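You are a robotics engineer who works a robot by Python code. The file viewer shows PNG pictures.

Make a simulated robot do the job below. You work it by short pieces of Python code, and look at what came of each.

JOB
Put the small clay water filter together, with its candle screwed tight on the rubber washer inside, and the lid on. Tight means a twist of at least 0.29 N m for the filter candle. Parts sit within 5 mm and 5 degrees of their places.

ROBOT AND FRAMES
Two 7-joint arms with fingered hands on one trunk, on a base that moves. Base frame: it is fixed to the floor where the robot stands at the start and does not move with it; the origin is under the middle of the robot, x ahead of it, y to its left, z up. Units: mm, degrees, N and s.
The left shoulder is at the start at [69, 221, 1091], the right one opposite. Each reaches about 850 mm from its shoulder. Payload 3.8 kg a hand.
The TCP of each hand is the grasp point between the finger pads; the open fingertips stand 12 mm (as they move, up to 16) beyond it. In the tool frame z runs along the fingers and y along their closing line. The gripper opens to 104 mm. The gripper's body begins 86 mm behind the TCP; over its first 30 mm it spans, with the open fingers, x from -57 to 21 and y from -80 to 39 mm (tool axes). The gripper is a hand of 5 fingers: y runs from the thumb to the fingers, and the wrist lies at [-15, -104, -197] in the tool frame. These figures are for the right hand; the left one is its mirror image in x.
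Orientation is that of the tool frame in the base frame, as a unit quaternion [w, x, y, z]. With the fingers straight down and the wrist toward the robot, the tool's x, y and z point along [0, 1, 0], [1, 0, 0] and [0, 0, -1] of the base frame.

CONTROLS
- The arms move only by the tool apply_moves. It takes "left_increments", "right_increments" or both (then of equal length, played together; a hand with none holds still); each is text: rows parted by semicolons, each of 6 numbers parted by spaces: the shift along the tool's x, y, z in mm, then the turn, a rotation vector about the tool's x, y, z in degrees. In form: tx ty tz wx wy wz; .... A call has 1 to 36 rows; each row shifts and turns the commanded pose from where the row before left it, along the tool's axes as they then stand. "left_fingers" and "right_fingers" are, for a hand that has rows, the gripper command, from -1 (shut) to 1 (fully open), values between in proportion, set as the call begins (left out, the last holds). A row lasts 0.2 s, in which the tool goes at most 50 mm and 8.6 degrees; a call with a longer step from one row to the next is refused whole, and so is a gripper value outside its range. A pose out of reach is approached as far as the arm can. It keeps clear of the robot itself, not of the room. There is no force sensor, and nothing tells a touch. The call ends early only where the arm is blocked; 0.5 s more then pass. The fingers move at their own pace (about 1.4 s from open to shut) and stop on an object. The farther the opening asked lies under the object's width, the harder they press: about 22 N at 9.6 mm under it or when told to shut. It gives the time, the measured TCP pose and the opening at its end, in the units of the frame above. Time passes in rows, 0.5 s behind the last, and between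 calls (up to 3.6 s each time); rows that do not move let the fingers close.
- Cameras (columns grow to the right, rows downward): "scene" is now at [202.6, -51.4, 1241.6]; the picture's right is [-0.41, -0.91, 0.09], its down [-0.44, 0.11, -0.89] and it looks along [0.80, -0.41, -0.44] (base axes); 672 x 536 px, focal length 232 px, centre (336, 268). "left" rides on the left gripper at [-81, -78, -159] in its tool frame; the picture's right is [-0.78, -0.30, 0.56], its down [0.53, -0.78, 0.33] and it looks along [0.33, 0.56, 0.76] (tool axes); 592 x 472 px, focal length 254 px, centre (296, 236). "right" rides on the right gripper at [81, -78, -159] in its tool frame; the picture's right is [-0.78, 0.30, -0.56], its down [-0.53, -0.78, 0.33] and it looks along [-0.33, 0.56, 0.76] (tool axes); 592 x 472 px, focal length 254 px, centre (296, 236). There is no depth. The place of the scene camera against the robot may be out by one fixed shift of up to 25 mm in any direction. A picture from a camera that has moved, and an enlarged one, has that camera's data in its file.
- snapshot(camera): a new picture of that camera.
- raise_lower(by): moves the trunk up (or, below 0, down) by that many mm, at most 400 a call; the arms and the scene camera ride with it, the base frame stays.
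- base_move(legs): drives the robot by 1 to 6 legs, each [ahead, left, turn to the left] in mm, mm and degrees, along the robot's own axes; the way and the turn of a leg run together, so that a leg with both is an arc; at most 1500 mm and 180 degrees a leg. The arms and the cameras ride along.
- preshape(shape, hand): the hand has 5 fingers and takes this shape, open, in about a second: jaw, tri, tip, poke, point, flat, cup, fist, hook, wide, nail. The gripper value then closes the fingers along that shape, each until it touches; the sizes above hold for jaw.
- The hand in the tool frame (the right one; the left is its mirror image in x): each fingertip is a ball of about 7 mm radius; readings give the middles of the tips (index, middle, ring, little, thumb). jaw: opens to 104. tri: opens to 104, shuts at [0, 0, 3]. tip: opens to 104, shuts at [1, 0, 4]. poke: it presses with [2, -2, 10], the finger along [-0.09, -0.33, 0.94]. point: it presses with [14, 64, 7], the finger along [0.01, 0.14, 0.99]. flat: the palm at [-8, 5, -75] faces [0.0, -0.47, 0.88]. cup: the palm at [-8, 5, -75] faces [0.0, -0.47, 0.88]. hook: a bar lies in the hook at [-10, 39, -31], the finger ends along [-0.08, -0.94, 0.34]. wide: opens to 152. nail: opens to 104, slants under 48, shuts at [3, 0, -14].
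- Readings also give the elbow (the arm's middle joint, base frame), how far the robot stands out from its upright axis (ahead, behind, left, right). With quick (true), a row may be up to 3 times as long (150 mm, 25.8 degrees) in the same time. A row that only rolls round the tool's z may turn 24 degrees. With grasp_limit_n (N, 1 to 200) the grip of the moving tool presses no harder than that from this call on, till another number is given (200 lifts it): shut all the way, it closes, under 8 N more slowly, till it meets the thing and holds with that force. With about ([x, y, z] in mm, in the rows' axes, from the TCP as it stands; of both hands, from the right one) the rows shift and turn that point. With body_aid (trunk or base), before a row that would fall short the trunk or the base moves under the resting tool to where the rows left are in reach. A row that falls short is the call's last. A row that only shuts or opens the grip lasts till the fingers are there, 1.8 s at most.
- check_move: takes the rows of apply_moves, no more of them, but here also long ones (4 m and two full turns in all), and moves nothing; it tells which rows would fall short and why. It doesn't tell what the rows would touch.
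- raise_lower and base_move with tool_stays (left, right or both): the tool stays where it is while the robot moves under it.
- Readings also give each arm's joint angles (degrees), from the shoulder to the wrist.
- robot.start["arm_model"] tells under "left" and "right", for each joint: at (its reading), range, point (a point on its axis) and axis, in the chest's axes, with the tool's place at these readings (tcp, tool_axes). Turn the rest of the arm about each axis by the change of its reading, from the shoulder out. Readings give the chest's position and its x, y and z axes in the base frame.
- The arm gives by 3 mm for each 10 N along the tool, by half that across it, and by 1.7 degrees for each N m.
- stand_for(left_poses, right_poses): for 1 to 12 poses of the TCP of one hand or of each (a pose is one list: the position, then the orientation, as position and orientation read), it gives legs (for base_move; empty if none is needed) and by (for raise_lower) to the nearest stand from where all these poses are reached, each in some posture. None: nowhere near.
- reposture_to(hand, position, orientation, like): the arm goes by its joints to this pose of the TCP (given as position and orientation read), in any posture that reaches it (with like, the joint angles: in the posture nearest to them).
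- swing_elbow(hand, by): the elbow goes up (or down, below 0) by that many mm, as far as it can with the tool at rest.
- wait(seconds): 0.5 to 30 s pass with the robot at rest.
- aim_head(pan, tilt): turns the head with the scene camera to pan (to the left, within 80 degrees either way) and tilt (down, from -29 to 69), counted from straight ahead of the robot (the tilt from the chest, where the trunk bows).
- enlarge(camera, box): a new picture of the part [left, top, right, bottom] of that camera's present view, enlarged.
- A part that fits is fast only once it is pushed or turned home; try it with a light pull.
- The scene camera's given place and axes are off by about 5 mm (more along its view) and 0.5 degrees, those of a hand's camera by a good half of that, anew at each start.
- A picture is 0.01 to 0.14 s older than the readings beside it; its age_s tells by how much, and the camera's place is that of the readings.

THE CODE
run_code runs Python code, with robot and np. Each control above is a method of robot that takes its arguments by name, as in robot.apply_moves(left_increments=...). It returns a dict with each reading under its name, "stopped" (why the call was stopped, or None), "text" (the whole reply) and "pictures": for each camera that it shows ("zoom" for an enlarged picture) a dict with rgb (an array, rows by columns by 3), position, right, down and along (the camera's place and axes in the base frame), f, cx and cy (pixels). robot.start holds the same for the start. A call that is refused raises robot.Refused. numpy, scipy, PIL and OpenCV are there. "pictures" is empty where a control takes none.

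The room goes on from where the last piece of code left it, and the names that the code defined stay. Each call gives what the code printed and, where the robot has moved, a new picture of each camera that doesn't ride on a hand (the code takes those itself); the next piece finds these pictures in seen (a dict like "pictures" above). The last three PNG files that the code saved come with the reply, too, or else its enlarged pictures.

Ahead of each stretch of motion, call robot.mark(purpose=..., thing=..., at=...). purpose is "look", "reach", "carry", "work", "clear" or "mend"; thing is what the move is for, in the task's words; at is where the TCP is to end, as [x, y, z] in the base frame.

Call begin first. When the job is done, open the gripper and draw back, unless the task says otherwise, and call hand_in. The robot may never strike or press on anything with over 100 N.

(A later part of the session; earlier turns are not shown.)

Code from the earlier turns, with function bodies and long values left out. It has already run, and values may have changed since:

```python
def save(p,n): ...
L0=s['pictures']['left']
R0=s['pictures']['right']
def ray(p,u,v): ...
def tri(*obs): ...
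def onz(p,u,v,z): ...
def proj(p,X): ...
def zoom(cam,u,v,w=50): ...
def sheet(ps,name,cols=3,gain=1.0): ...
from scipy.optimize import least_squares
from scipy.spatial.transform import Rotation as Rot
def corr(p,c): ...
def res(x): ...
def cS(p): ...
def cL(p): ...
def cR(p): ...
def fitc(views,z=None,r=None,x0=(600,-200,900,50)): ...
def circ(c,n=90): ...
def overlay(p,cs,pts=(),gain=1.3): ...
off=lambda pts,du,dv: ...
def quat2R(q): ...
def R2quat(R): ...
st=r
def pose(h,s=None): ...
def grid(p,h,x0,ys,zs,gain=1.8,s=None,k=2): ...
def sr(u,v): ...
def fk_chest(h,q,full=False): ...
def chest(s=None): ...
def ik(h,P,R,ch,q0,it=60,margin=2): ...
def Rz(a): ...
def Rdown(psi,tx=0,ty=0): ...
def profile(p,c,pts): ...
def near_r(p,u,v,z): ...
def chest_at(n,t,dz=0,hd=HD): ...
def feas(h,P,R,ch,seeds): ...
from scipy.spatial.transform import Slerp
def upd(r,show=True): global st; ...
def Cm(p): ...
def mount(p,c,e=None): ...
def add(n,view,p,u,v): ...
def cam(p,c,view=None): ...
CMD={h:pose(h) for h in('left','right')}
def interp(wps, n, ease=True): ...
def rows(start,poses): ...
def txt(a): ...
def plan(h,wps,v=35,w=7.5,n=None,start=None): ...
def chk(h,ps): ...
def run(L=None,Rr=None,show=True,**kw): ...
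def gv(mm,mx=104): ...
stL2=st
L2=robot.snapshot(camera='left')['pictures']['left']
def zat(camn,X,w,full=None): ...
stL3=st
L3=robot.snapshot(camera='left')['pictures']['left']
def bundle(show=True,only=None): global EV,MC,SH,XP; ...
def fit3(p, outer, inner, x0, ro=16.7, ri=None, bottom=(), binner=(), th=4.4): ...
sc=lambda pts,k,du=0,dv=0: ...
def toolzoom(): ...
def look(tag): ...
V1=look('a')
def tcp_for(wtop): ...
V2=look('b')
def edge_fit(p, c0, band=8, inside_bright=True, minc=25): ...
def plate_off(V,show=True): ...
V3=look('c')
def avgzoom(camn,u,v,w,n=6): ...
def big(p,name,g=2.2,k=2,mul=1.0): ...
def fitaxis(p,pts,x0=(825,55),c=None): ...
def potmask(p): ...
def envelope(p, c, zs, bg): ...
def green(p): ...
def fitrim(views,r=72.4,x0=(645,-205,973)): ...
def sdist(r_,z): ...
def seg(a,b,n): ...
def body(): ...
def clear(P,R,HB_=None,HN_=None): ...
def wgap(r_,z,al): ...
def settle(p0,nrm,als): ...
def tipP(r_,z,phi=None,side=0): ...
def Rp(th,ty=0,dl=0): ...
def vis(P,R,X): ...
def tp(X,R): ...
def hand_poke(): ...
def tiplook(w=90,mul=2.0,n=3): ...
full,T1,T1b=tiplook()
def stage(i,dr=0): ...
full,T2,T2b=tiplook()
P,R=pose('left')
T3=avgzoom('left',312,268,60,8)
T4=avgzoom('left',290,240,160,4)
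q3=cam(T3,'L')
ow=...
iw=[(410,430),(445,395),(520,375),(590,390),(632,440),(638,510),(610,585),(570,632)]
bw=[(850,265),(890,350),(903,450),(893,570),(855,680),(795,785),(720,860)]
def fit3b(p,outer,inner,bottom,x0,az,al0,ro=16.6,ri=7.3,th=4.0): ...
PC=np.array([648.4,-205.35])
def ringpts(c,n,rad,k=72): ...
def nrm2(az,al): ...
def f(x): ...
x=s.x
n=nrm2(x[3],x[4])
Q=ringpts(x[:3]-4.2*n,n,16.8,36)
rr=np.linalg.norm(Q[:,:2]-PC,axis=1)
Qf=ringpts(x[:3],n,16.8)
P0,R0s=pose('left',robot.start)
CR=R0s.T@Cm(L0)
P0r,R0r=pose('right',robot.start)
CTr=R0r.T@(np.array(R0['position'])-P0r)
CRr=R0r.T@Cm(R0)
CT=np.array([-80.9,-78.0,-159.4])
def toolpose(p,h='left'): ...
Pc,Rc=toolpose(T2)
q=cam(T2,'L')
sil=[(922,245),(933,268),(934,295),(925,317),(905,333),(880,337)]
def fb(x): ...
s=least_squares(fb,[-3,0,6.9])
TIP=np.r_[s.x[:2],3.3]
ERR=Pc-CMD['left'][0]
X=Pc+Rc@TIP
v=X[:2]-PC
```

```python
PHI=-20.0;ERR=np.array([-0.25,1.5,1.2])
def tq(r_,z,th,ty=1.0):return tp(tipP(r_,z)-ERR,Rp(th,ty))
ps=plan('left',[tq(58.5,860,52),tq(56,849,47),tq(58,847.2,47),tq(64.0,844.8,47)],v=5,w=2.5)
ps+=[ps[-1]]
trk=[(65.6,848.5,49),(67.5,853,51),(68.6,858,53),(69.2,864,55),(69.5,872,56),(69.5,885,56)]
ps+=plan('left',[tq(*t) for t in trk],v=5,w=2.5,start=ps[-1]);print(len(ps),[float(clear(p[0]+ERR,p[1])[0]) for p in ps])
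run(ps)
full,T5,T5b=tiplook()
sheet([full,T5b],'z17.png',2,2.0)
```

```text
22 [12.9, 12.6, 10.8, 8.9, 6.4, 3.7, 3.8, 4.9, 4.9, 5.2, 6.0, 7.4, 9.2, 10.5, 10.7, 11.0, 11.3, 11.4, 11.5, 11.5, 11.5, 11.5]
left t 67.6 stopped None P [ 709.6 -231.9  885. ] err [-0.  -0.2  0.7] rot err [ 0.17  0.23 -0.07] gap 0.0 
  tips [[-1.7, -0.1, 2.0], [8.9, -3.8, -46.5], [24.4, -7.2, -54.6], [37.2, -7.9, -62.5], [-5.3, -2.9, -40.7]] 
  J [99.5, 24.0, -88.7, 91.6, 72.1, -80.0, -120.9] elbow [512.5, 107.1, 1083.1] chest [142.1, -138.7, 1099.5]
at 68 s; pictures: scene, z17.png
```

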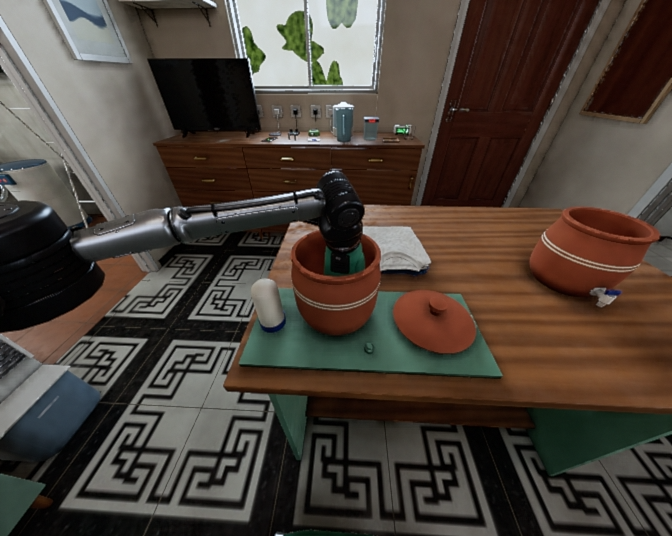

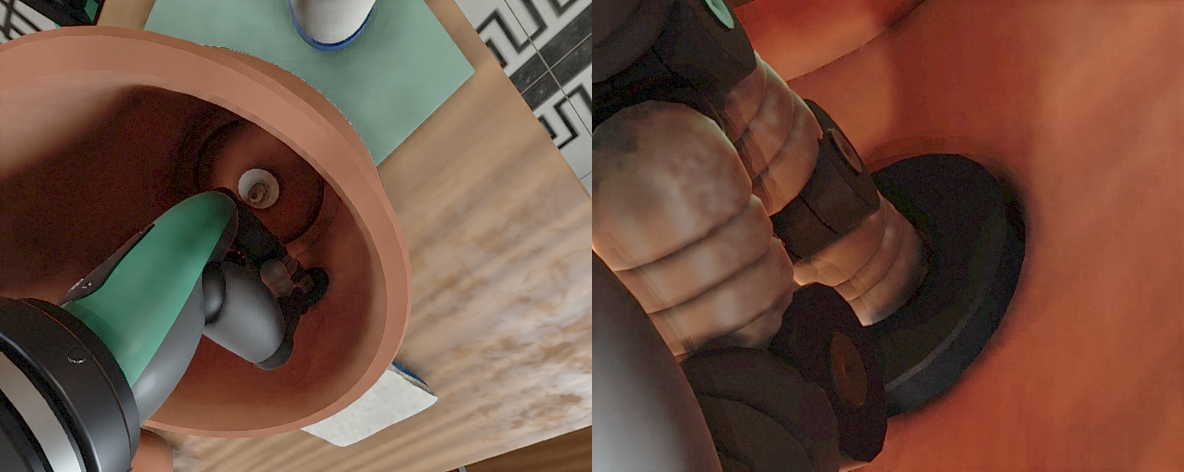

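```python
def platefit(show=True,guess=None):
    full=robot.snapshot(camera='left')['pictures']['left']
    g=np.r_[PC if guess is None else guess,822.0,18.0];u,v=proj(cam(full,'L'),g[:3])[0]
    z=avgzoom('left',u,v,70,3);q=cam(z,'L');c=g.copy()
    for b in(45,20,8):
        pts=edge_fit(q,c,b,minc=5)
        f=lambda x:np.array([np.linalg.norm(onz(q,u,v,822.0)[:2]-x)-18.0 for u,v in pts])
        s=least_squares(f,c[:2],loss='cauchy',f_scale=.2);c[:2]=s.x
    Pc,Rc=toolpose(z)
    print('plate',c[:2].round(2),'n',len(pts),'inl',int((np.abs(s.fun)<.4).sum()),'ERR',(Pc-CMD['left'][0]).round(2))
    return c[:2],Pc,Rc,overlay(q,[c],[],2.4)
c,Pc,Rc,ov=platefit()
X=Pc+Rc@TIP;v=X[:2]-c;print('tip',np.linalg.norm(v),np.degrees(np.arctan2(v[1],v[0])),X[2])
T6=avgzoom('left',308,283,60,6);T6b=dict(T6);T6b['rgb']=np.clip(255*(np.clip(T6['rgb']*4,0,255)/255)**(1/2.2),0,255)
sheet([ov,T6b],'z18.png',2)
```

```text
plate [ 648.28 -206.21] n 117 inl 117 ERR [-0.01  1.21  1.56]
tip 69.6370527727959 -19.45495611781173 885.3470896576604
at 68 s; pictures: z18.png
```

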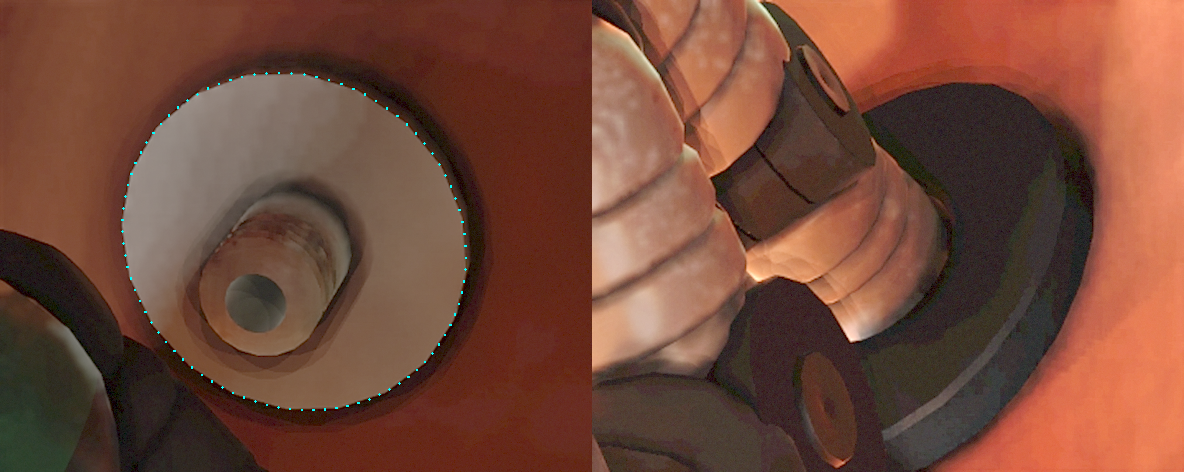

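```python
PC=c.copy();ERR=Pc-CMD['left'][0];PHI=-19.6
trk=[(69.6,905,57),(69.5,919.7,57),(68.5,931,57),(66.6,941,56),(64.1,950,56),(62.3,959.5,55),(63.8,967,54)]
ps=plan('left',[tq(*t,1.5) for t in trk],v=6,w=2.5);print(len(ps),[float(clear(p[0]+ERR,p[1])[0]) for p in ps])
run(ps)
full,T7,T7b=tiplook(mul=1.0)
c,Pc,Rc,ov=platefit()
X=Pc+Rc@TIP;v=X[:2]-c;print('tip',np.linalg.norm(v),np.degrees(np.arctan2(v[1],v[0])),X[2])
sheet([full,T7b,zat('scene',X,50)],'z19.png',2,2.0)
```

```text
16 [11.3, 11.2, 9.9, 8.9, 8.2, 6.6, 5.4, 5.1, 7.0, 9.3, 11.6, 12.7, 14.4, 14.7, 14.7, 14.6]
left t 71.2 stopped None P [ 703.2 -229.7  966.8] err [-0.9  0.2  0.7] rot err [-0.04 -0.05 -0.05] gap 0.0 
  tips [[-2.2, -1.2, 3.4], [8.9, -3.8, -46.5], [24.4, -7.2, -54.6], [37.2, -7.9, -62.5], [-5.8, -3.8, -41.8]] 
  J [105.6, 23.3, -82.4, 90.2, 79.6, -89.0, -123.4] elbow [510.8, 105.1, 1113.0] chest [141.7, -138.6, 1099.6]
plate [ 650.6  -206.78] n 119 inl 119 ERR [0.75 1.22 1.25]
tip 62.142548378537434 -19.574554473174455 966.7026617411221
at 71 s; pictures: scene, z19.png
```

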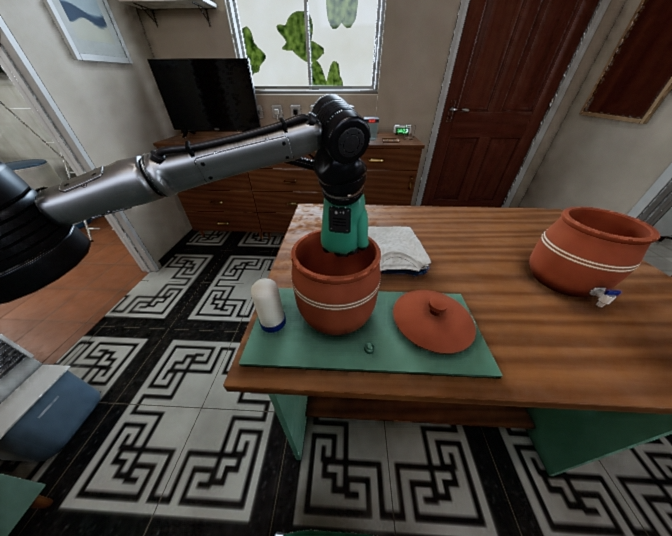

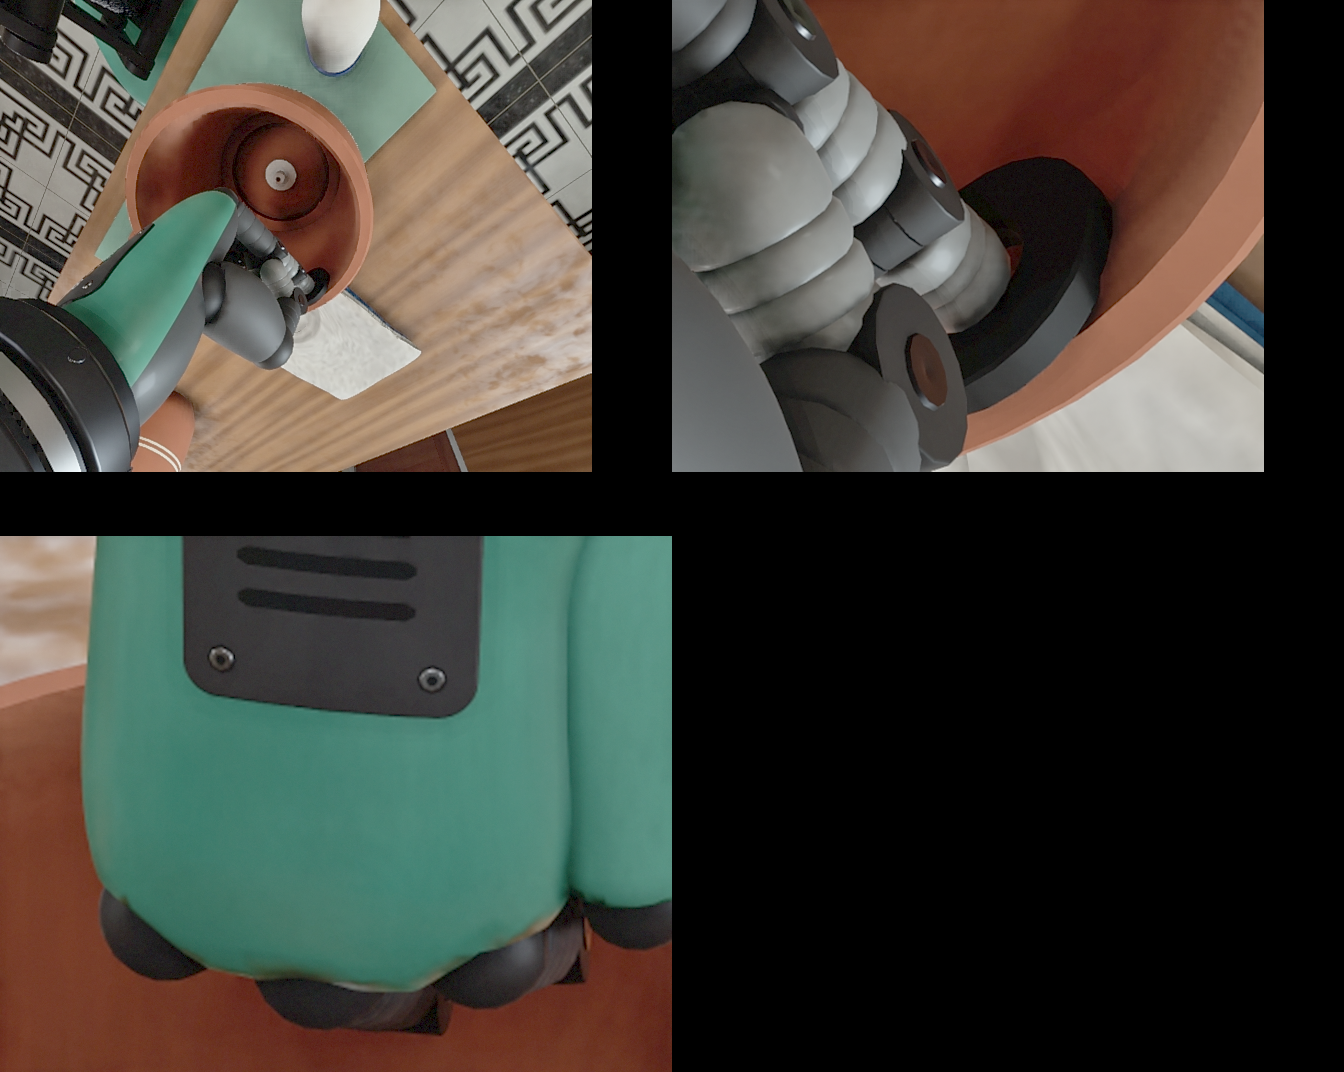

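```python
PC=c.copy();ERR=Pc-CMD['left'][0]
RZ2=[zoom('left',365,215,50),zoom('left',260,92,50),zoom('left',135,180,50)]
Ra=CMD['left'][1];Rb=Rdown(-165,32,0);Rc_=Rdown(-115,6,0)
key=Slerp([0,.5,1],Rot.from_matrix([Ra,Rb,Rc_]))
path=[(63.7,967.3,0.02),(64.4,970,.1),(65.2,973,.2),(66.2,976,.35),(67.9,979,.5),(70.2,980.5,.7),(72.6,980.9,.87),(75.6,980.9,1)]
W_=[tp(tipP(r_,z)-ERR,key(u).as_matrix()) for r_,z,u in path]
dt=np.array([.09,-.33,.94])
for (r_,z,u),(P_,R_) in zip(path,W_):
    al=np.degrees(np.arctan2(72.4-r_,z-973.8)) if r_<72.4 else 0;al=min(al,74);n=nrm2(PHI,al)
    print(r_,z,'al',round(al),'finger off normal',round(np.degrees(np.arccos(-(R_@dt)@n))),clear(P_+ERR,R_))
def tipplan(pts,n,start=None):
    # interpolate the fingertip, not the TCP
    s=start or CMD['left'];w=[(s[0]+s[1]@TIP,s[1])]+[(P_+R_@TIP,R_) for P_,R_ in pts]
    return [(X-R_@TIP,R_) for X,R_ in interp(w,n)]
psA=tipplan(W_[:5],10);psB=tipplan(W_[5:],11,psA[-1]);chk('left',psA+psB)
print(np.linalg.norm(rows(CMD['left'],psA+psB)[:,3:],axis=1).max())
sheet(RZ2,'z20.png',3,1.3)
```

```text
63.7 967.3 al 74 finger off normal 5 (np.float64(14.9), 'index')
64.4 970 al 74 finger off normal 5 (np.float64(15.3), 'index')
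65.2 973 al 74 finger off normal 11 (np.float64(15.5), 'index')
66.2 976 al 70 finger off normal 19 (np.float64(14.7), 'index')
67.9 979 al 41 finger off normal 23 (np.float64(13.6), 'index')
70.2 980.5 al 18 finger off normal 31 (np.float64(11.9), 'index')
72.6 980.9 al 0 finger off normal 33 (np.float64(11.4), 'index')
75.6 980.9 al 0 finger off normal 26 (np.float64(12.1), 'index')
every row is in reach
left fingertips at the last pose, as now bent (base frame): [[722.0, -234.0, 980.0], [730.0, -242.0, 1029.0], [746.0, -246.0, 1039.0], [757.0, -250.0, 1046.0], [717.0, -234.0, 1024.0]]
6.218652623018468
at 71 s; pictures: scene, z20.png
```

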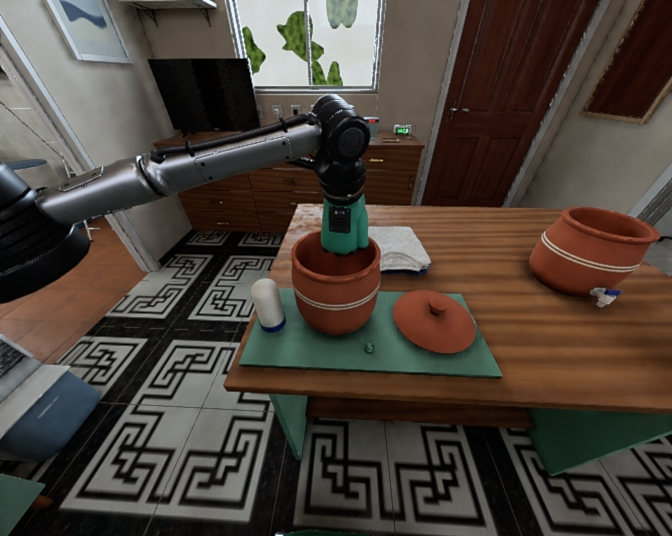

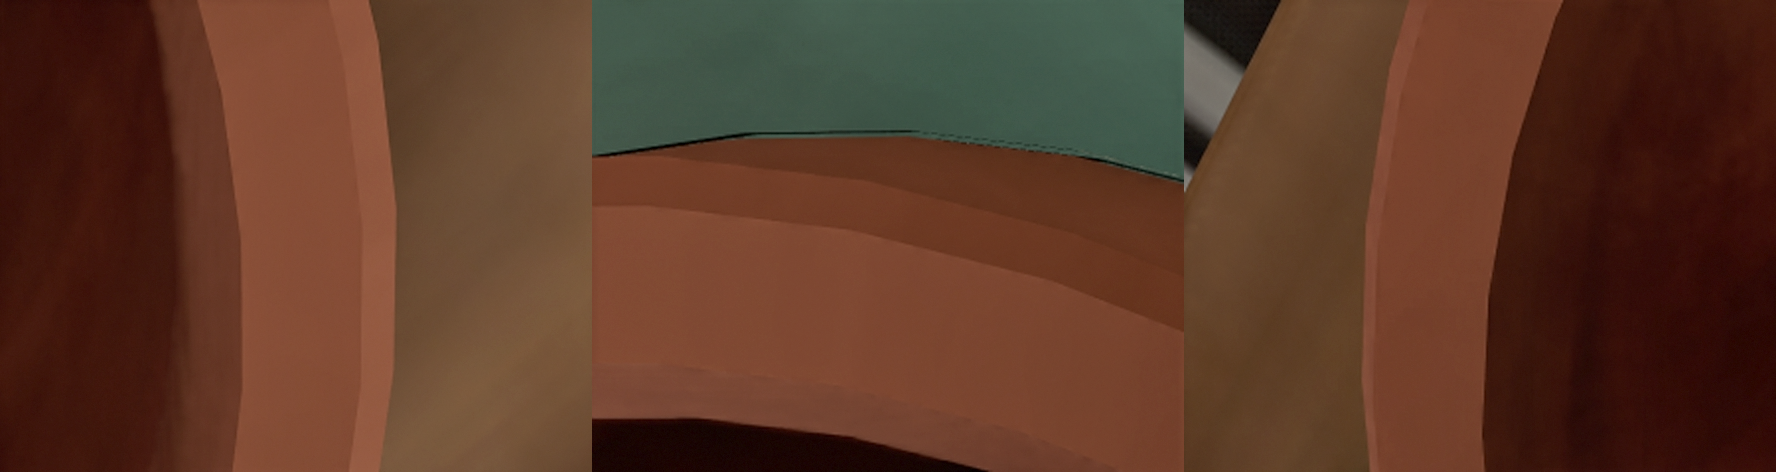

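```python
qa,qb,qc=[cam(p,'L') for p in RZ2]
rf=fitrim([(qa,[(221,90),(241,240),(243,390)],72.4),(qa,[(345,60),(362,215),(361,385)],78.4),(qb,off([(648,205),(850,229),(1058,283)],592,0),78.4),(qc,off([(1513,155),(1489,295),(1483,435)],1184,0),72.4),(qc,off([(1402,70),(1378,225),(1374,380)],1184,0),78.4)],x0=(650,-206,974));print(rf)
rf2=fitc([(qa,[(221,90),(241,240),(243,390)]),(qc,off([(1513,155),(1489,295),(1483,435)],1184,0))],r=72.4,x0=(650,-206,974,72));print(rf2)
```

```text
(array([ 650.72, -206.34,  973.71,    0.99,    0.47]), np.float64(0.07))
(array([ 650.7, -206.3,  974.1,   72.4]), np.float64(0.03))
at 71 s; pictures: none, as the robot has not moved
```

```python
psA=tipplan(W_[:5],14)
run(psA)
full,T8,T8b=tiplook(mul=1.0)
Pc,Rc=toolpose(full);X=Pc+Rc@TIP
RZ3=zoom('left',330,230,240)
sheet([full,T8b,zat('scene',X,50),overlay(cam(RZ3,'L'),[(*PC,973.8,72.4),(*PC,973.8,78.4),(*PC,822,18)],[X],1.0)],'z21.png',2,1.7)
print('ERR',Pc-CMD['left'][0],np.linalg.norm(X[:2]-PC),X[2])
```

```text
left t 74.5 stopped None P [ 710.3 -234.3  981.4] err [-1.2 -0.2  1.7] rot err [0.05 0.21 0.07] gap 0.0 
  tips [[-1.7, 2.3, 3.4], [8.9, -3.8, -46.5], [24.4, -7.2, -54.6], [37.2, -7.9, -62.5], [-5.4, -3.5, -41.0]] 
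  J [108.6, 2.9, -79.2, 49.3, 93.0, -104.4, -106.1] elbow [504.1, 1.2, 1130.6] chest [141.8, -138.3, 1099.5]
ERR [-0.06646354  3.19410777  0.95141907] 66.47309455549504 978.6942684653293
at 75 s; pictures: scene, z21.png
```

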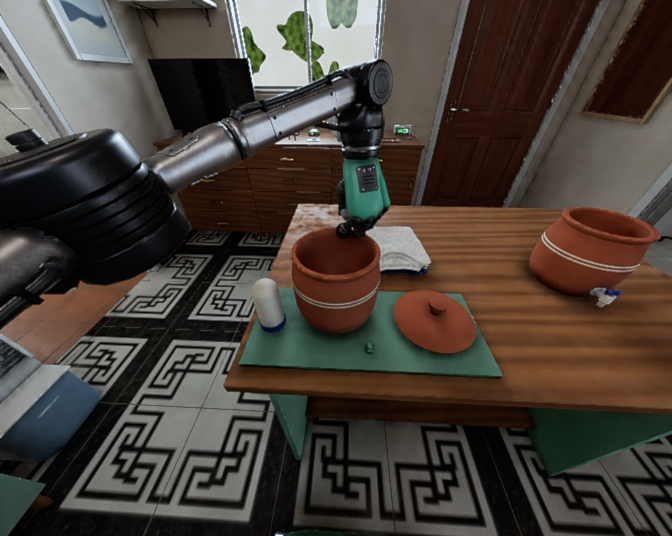

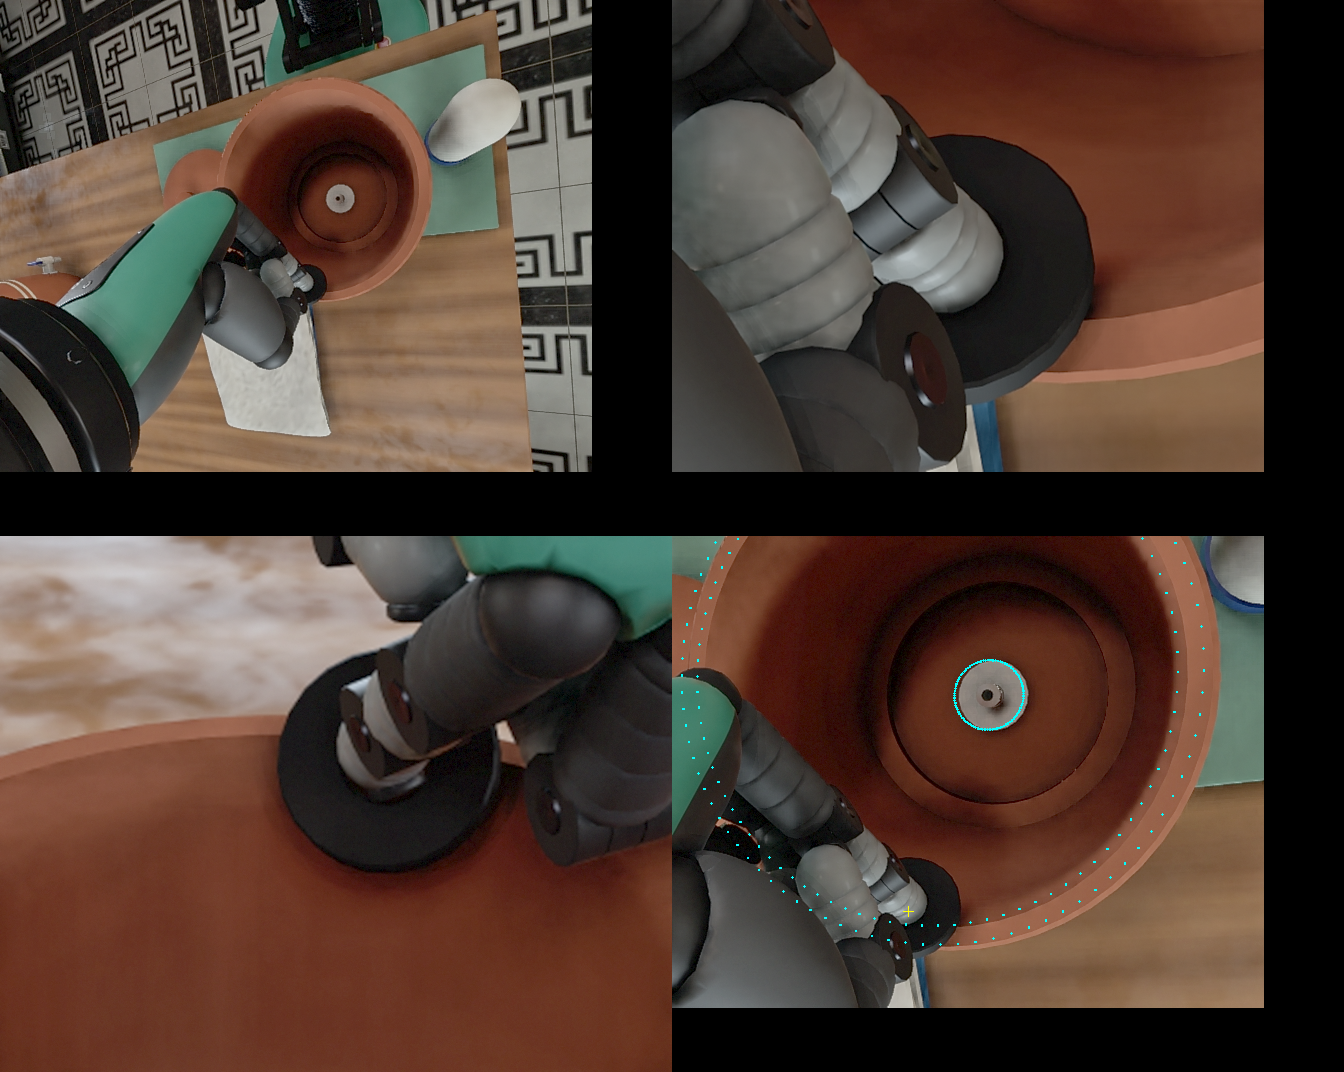

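```python
c,Pc,Rc,ov=platefit()
q=cam(T8,'L');q3_=cam(RZ3,'L')
rf=fitc([(q,off([(1088,319),(1150,312),(1200,300),(1260,283)],672,0)),(q3_,off([(1187,680),(1160,800),(1090,880),(706,640)],672,536))],r=72.4,x0=(650,-206,974,72));print(rf)
sil=[(990,218),(1001,245),(1001,272),(990,295),(970,309),(948,313)]
def ballfit(q,sil,Pc,Rc,z=3.3):
    def fb(x):
        X=Pc+Rc@np.r_[x[:2],z];out=[]
        for u,v in sil:
            o,d=ray(q,u,v);w=X-o;out.append(np.linalg.norm(w-(w@d)*d)-x[2])
        return np.r_[out,(x[2]-6.7)*2.0]
    s=least_squares(fb,[-3,0,6.8]);return np.r_[s.x[:2],z]
t2=ballfit(q,off(sil,672,0),Pc,Rc);X=Pc+Rc@t2;v=X[:2]-rf[0][:2];print(t2,np.linalg.norm(v),np.degrees(np.arctan2(v[1],v[0])),X[2]-rf[0][2])
fw=fit3b(q,off([(945,137),(990,140),(1035,160),(1068,195),(1087,235),(1090,280),(1078,320),(1052,352),(1015,375),(970,386)],672,0),[],[],tipP(70,977),-20,45);print(fw)
v=fw[0][:2]-rf[0][:2];print(np.linalg.norm(v),fw[0][2]-rf[0][2])
```

```text
plate [ 651.6  -204.65] n 119 inl 119 ERR [0.   3.23 0.95]
(array([ 651.6, -204.1,  974.6,   72.4]), np.float64(0.85))
[-2.26447799  1.71526441  3.3       ] 64.38033383667127 -22.349473032734277 2.334230237080078
(array([ 716.7, -235.1,  954.7,  -43.7,   41.8]), np.float64(0.12), array([-0.48129526,  0.46051472,  0.74584253]))
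72.10416076760066 -19.899999999999977
at 75 s; pictures: 318_zoom.png, 319_zoom.png, 320_zoom.png
```

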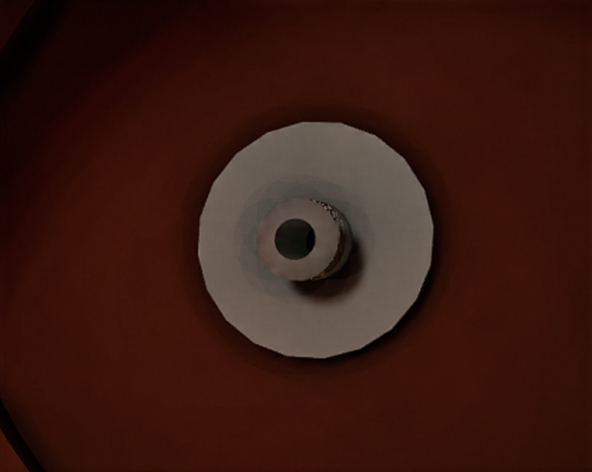

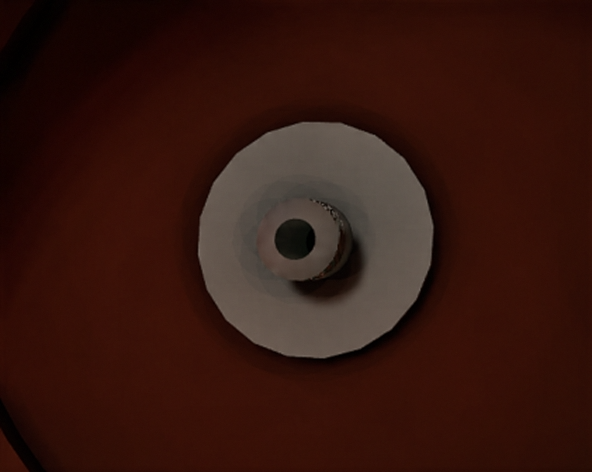

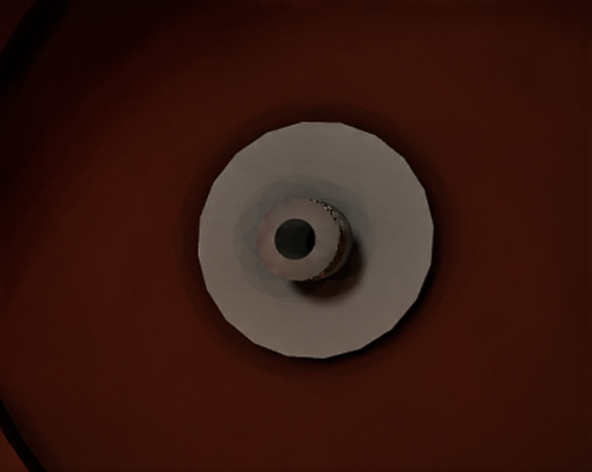

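```python
PC=np.array([651.6,-204.5]);ERR=Pc-CMD['left'][0];X=Pc+Rc@TIP;v=X[:2]-PC;PHI=float(np.degrees(np.arctan2(v[1],v[0])));print(np.linalg.norm(v),PHI,X[2]-974.4)
path=[(67.6,5.8,.6),(69.8,6.8,.72),(72.6,6.9,.87),(75.4,6.7,1)]
W2=[tp(tipP(r_,974.4+dz)-ERR,key(u).as_matrix()) for r_,dz,u in path]
psB=tipplan(W2,16)
run(psB)
full,T9,T9b=tiplook(mul=1.0)
Pc,Rc=toolpose(full);X=Pc+Rc@TIP
sheet([full,T9b,zat('scene',X,40)],'z22.png',2,1.7)
print('ERR',Pc-CMD['left'][0],np.linalg.norm(X[:2]-PC),X[2])
```

```text
66.33578946933649 -20.324988765054197 4.295727691766615
left t 78.2 stopped None P [ 723.4 -236.5  985.6] err [-0.4  0.3  2.3] rot err [ 0.14  0.14 -0.33] gap 0.0 
  tips [[-1.7, 3.4, 4.6], [8.9, -3.8, -46.5], [24.4, -7.2, -54.6], [37.2, -7.9, -62.5], [-5.4, -3.5, -41.0]] 
  J [105.5, 4.9, -70.1, 34.9, 105.3, -95.3, -70.4] elbow [511.4, 14.5, 1116.8] chest [141.6, -138.5, 1098.0]
ERR [-0.4955087   0.21081703  2.93556306] 76.04322685306008 983.0914751175786
at 78 s; pictures: scene, z22.png
```

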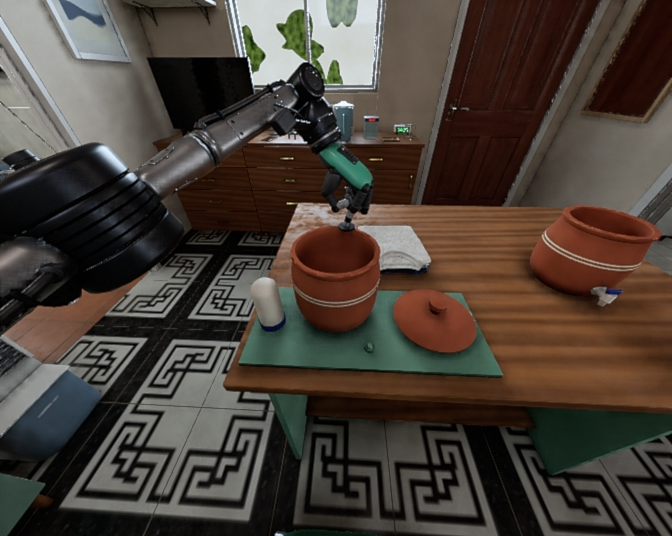

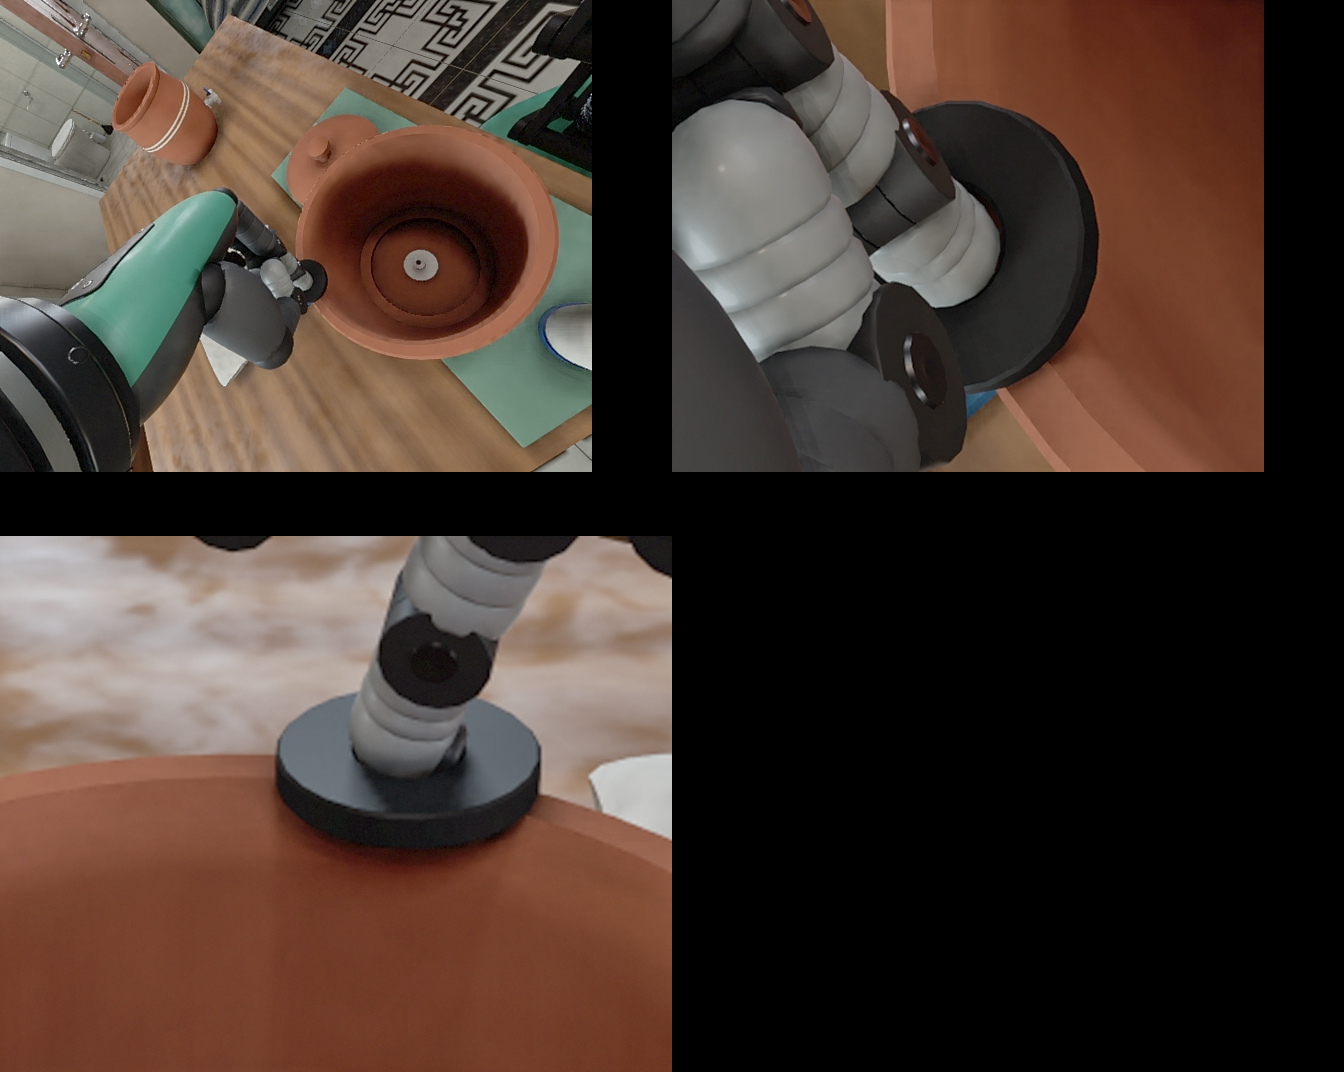

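```python
c,Pc,Rc,ov=platefit(guess=PC+[2,-1])
q=cam(T9,'L');RZ4=[zoom('left',545,240,50),zoom('left',430,135,50),zoom('left',420,345,50)]
Lz=zoom('left',165,115,130)
sheet(RZ4+[Lz],'z23.png',2,1.3)
zr=974.5
for u,v in[(935,60),(939,98),(1050,362),(1090,410),(1150,460)]:print('inner',np.linalg.norm(onz(q,u-672,v,zr)[:2]-c).round(1))
for u,v in[(897,60),(1012,385),(1045,440)]:print('outer',np.linalg.norm(onz(q,u-672,v,zr)[:2]-c).round(1))
wf=fitc([(q,off([(920,108),(975,103),(1020,122),(1058,160),(1080,210),(1083,262),(1070,315),(1040,357),(1000,382)],672,0))],z=zr+4.4,x0=(724,-232,978,16.7));print(wf)
v=wf[0][:2]-c;print('washer r',np.linalg.norm(v),np.degrees(np.arctan2(v[1],v[0])))
```

```text
plate [ 652.99 -207.48] n 119 inl 119 ERR [-0.5   0.21  2.94]
inner 72.3
inner 72.4
inner 72.4
inner 72.2
inner 71.4
outer 77.7
outer 77.7
outer 78.5
(array([ 720.6, -238.9,  978.9,   17. ]), np.float64(0.38))
washer r 74.5514217006188 -24.92990076504886
at 78 s; pictures: z23.png
```

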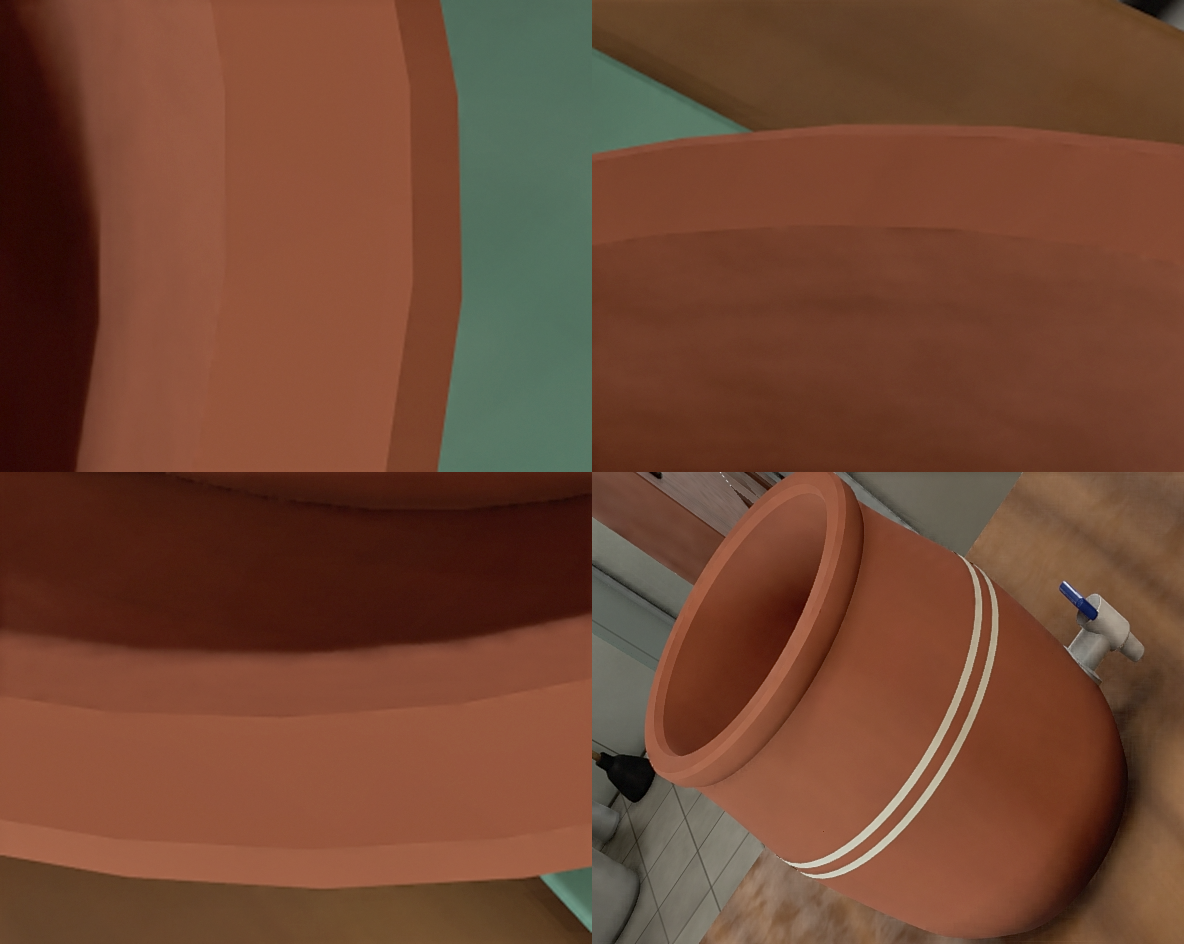

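```python
PC=c.copy();WR=np.r_[wf[0][:2],zr+2.2]
c0,R0_=CMD['left'];ey=R0_[:,1].copy();ey[2]=0
ps=[(c0+ey*a+[0,0,b],R0_) for a,b in((1,1),(2.5,2.5),(4,5),(4.5,9),(4.5,16))]
Rt=Rdown(-42,3.5,-1)
ps+=plan('left',[(np.r_[WR[:2],1030],Rt)],v=15,w=8.3,start=ps[-1]);print(len(ps))
robot.mark(purpose='reach',thing='rubber washer',at=list((WR+[0,0,3.5]).round(1)))
chk('left',ps+[(WR+[0,0,3.5],Rt)])
run(ps)
Z=zat('scene',WR,40);sheet([Z],'z24.png',1,1.5)
```

```text
16
every row is in reach
left fingertips at the last pose, as now bent (base frame): [[721.0, -242.0, 977.0], [727.0, -231.0, 1027.0], [735.0, -217.0, 1036.0], [743.0, -208.0, 1043.0], [717.0, -242.0, 1022.0]]
left t 81.8 stopped None P [ 720.9 -238.4 1030.5] err [0.3 0.5 0.5] rot err [-0.21  0.1   0.18] gap 0.0 
  tips [[-3.3, -0.1, 3.1], [8.9, -3.8, -46.5], [24.4, -7.2, -54.6], [37.2, -7.9, -62.5], [-5.4, -3.5, -41.0]] 
  J [111.1, 24.4, -78.5, 77.9, 82.4, -75.3, 24.3] elbow [510.4, 111.6, 1139.3] chest [142.4, -139.3, 1095.9]
at 82 s; pictures: scene, z24.png
```

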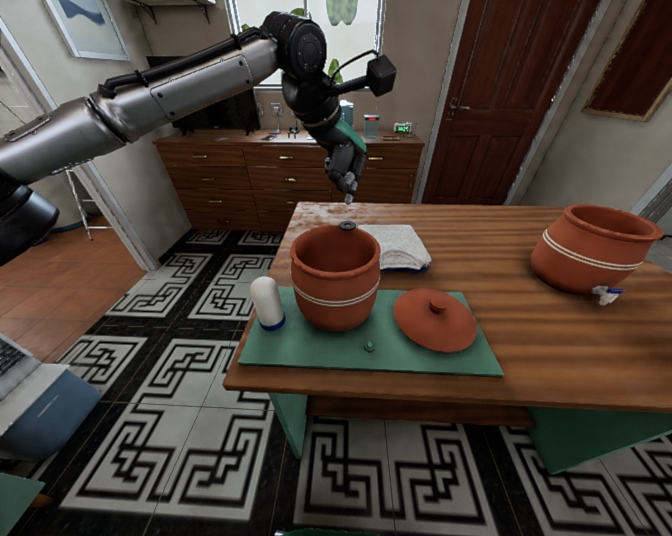

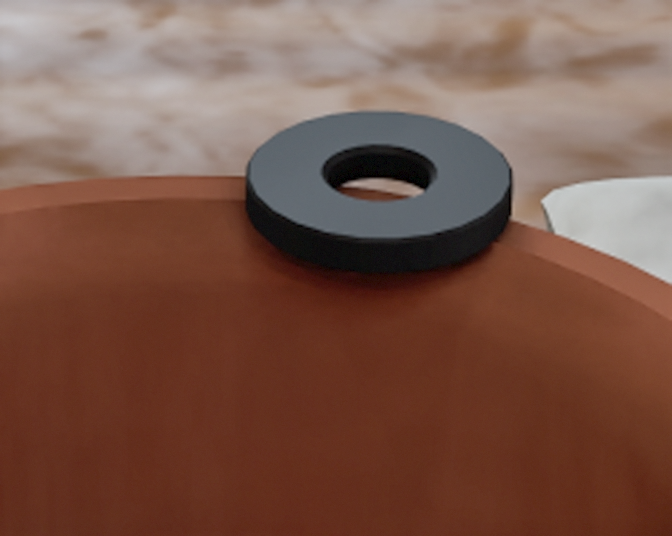

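```python
r=upd(robot.preshape(shape='tri',hand='left'));print(r['left_fingertips'])
ps=plan('left',[(np.r_[WR[:2],1002],Rt)],n=7)
run(ps,left_fingers=gv(44),grasp_limit_n=20)
full=robot.snapshot(camera='left')['pictures']['left']
U1=zoom('left',300,280,150);U2=zat('scene',WR+[0,0,25],90)
big(U1,'z25.png',1.6,2);grid(cam(U2,'S','S2'),'left',0,range(-60,81,20),range(-100,21,20),gain=1.8).save('z26.png')
```

```text
t 82.7 stopped None base [110.8, -133.9, -10.8]
left [ 720.8 -238.4 1030.3] q [-0.023, 0.913, 0.406, -0.021] gap 95.3 tri J [111.1, 24.3, -78.5, 77.9, 82.4, -75.3, 24.1]
right [ 356.8 -677.2 1200.9] q [0.0, 0.771, 0.637, 0.0] gap 103.8 jaw J [24.2, 88.5, 50.1, 98.2, 92.3, -115.2, 7.8]
[[-7.9, 55.3, 3.3], [9.5, 51.9, 4.3], [24.4, -7.2, -54.6], [35.8, -8.1, -62.3], [0.0, -56.1, 2.5]]
left t 84.6 stopped None P [ 720.  -238.3 1003. ] err [-0.6  0.6  1. ] rot err [-0.27 -0.05  0.03] gap 44.5 
  tips [[-8.9, 29.4, 4.2], [7.8, 29.5, 3.8], [24.4, -7.2, -54.6], [36.8, -8.3, -62.2], [0.2, -29.7, 2.9]] 
  J [108.3, 25.6, -79.3, 80.3, 80.4, -73.0, 25.3] elbow [507.6, 118.3, 1123.8] chest [142.2, -139.2, 1095.9]
at 85 s; pictures: scene, z25.png, z26.png
```

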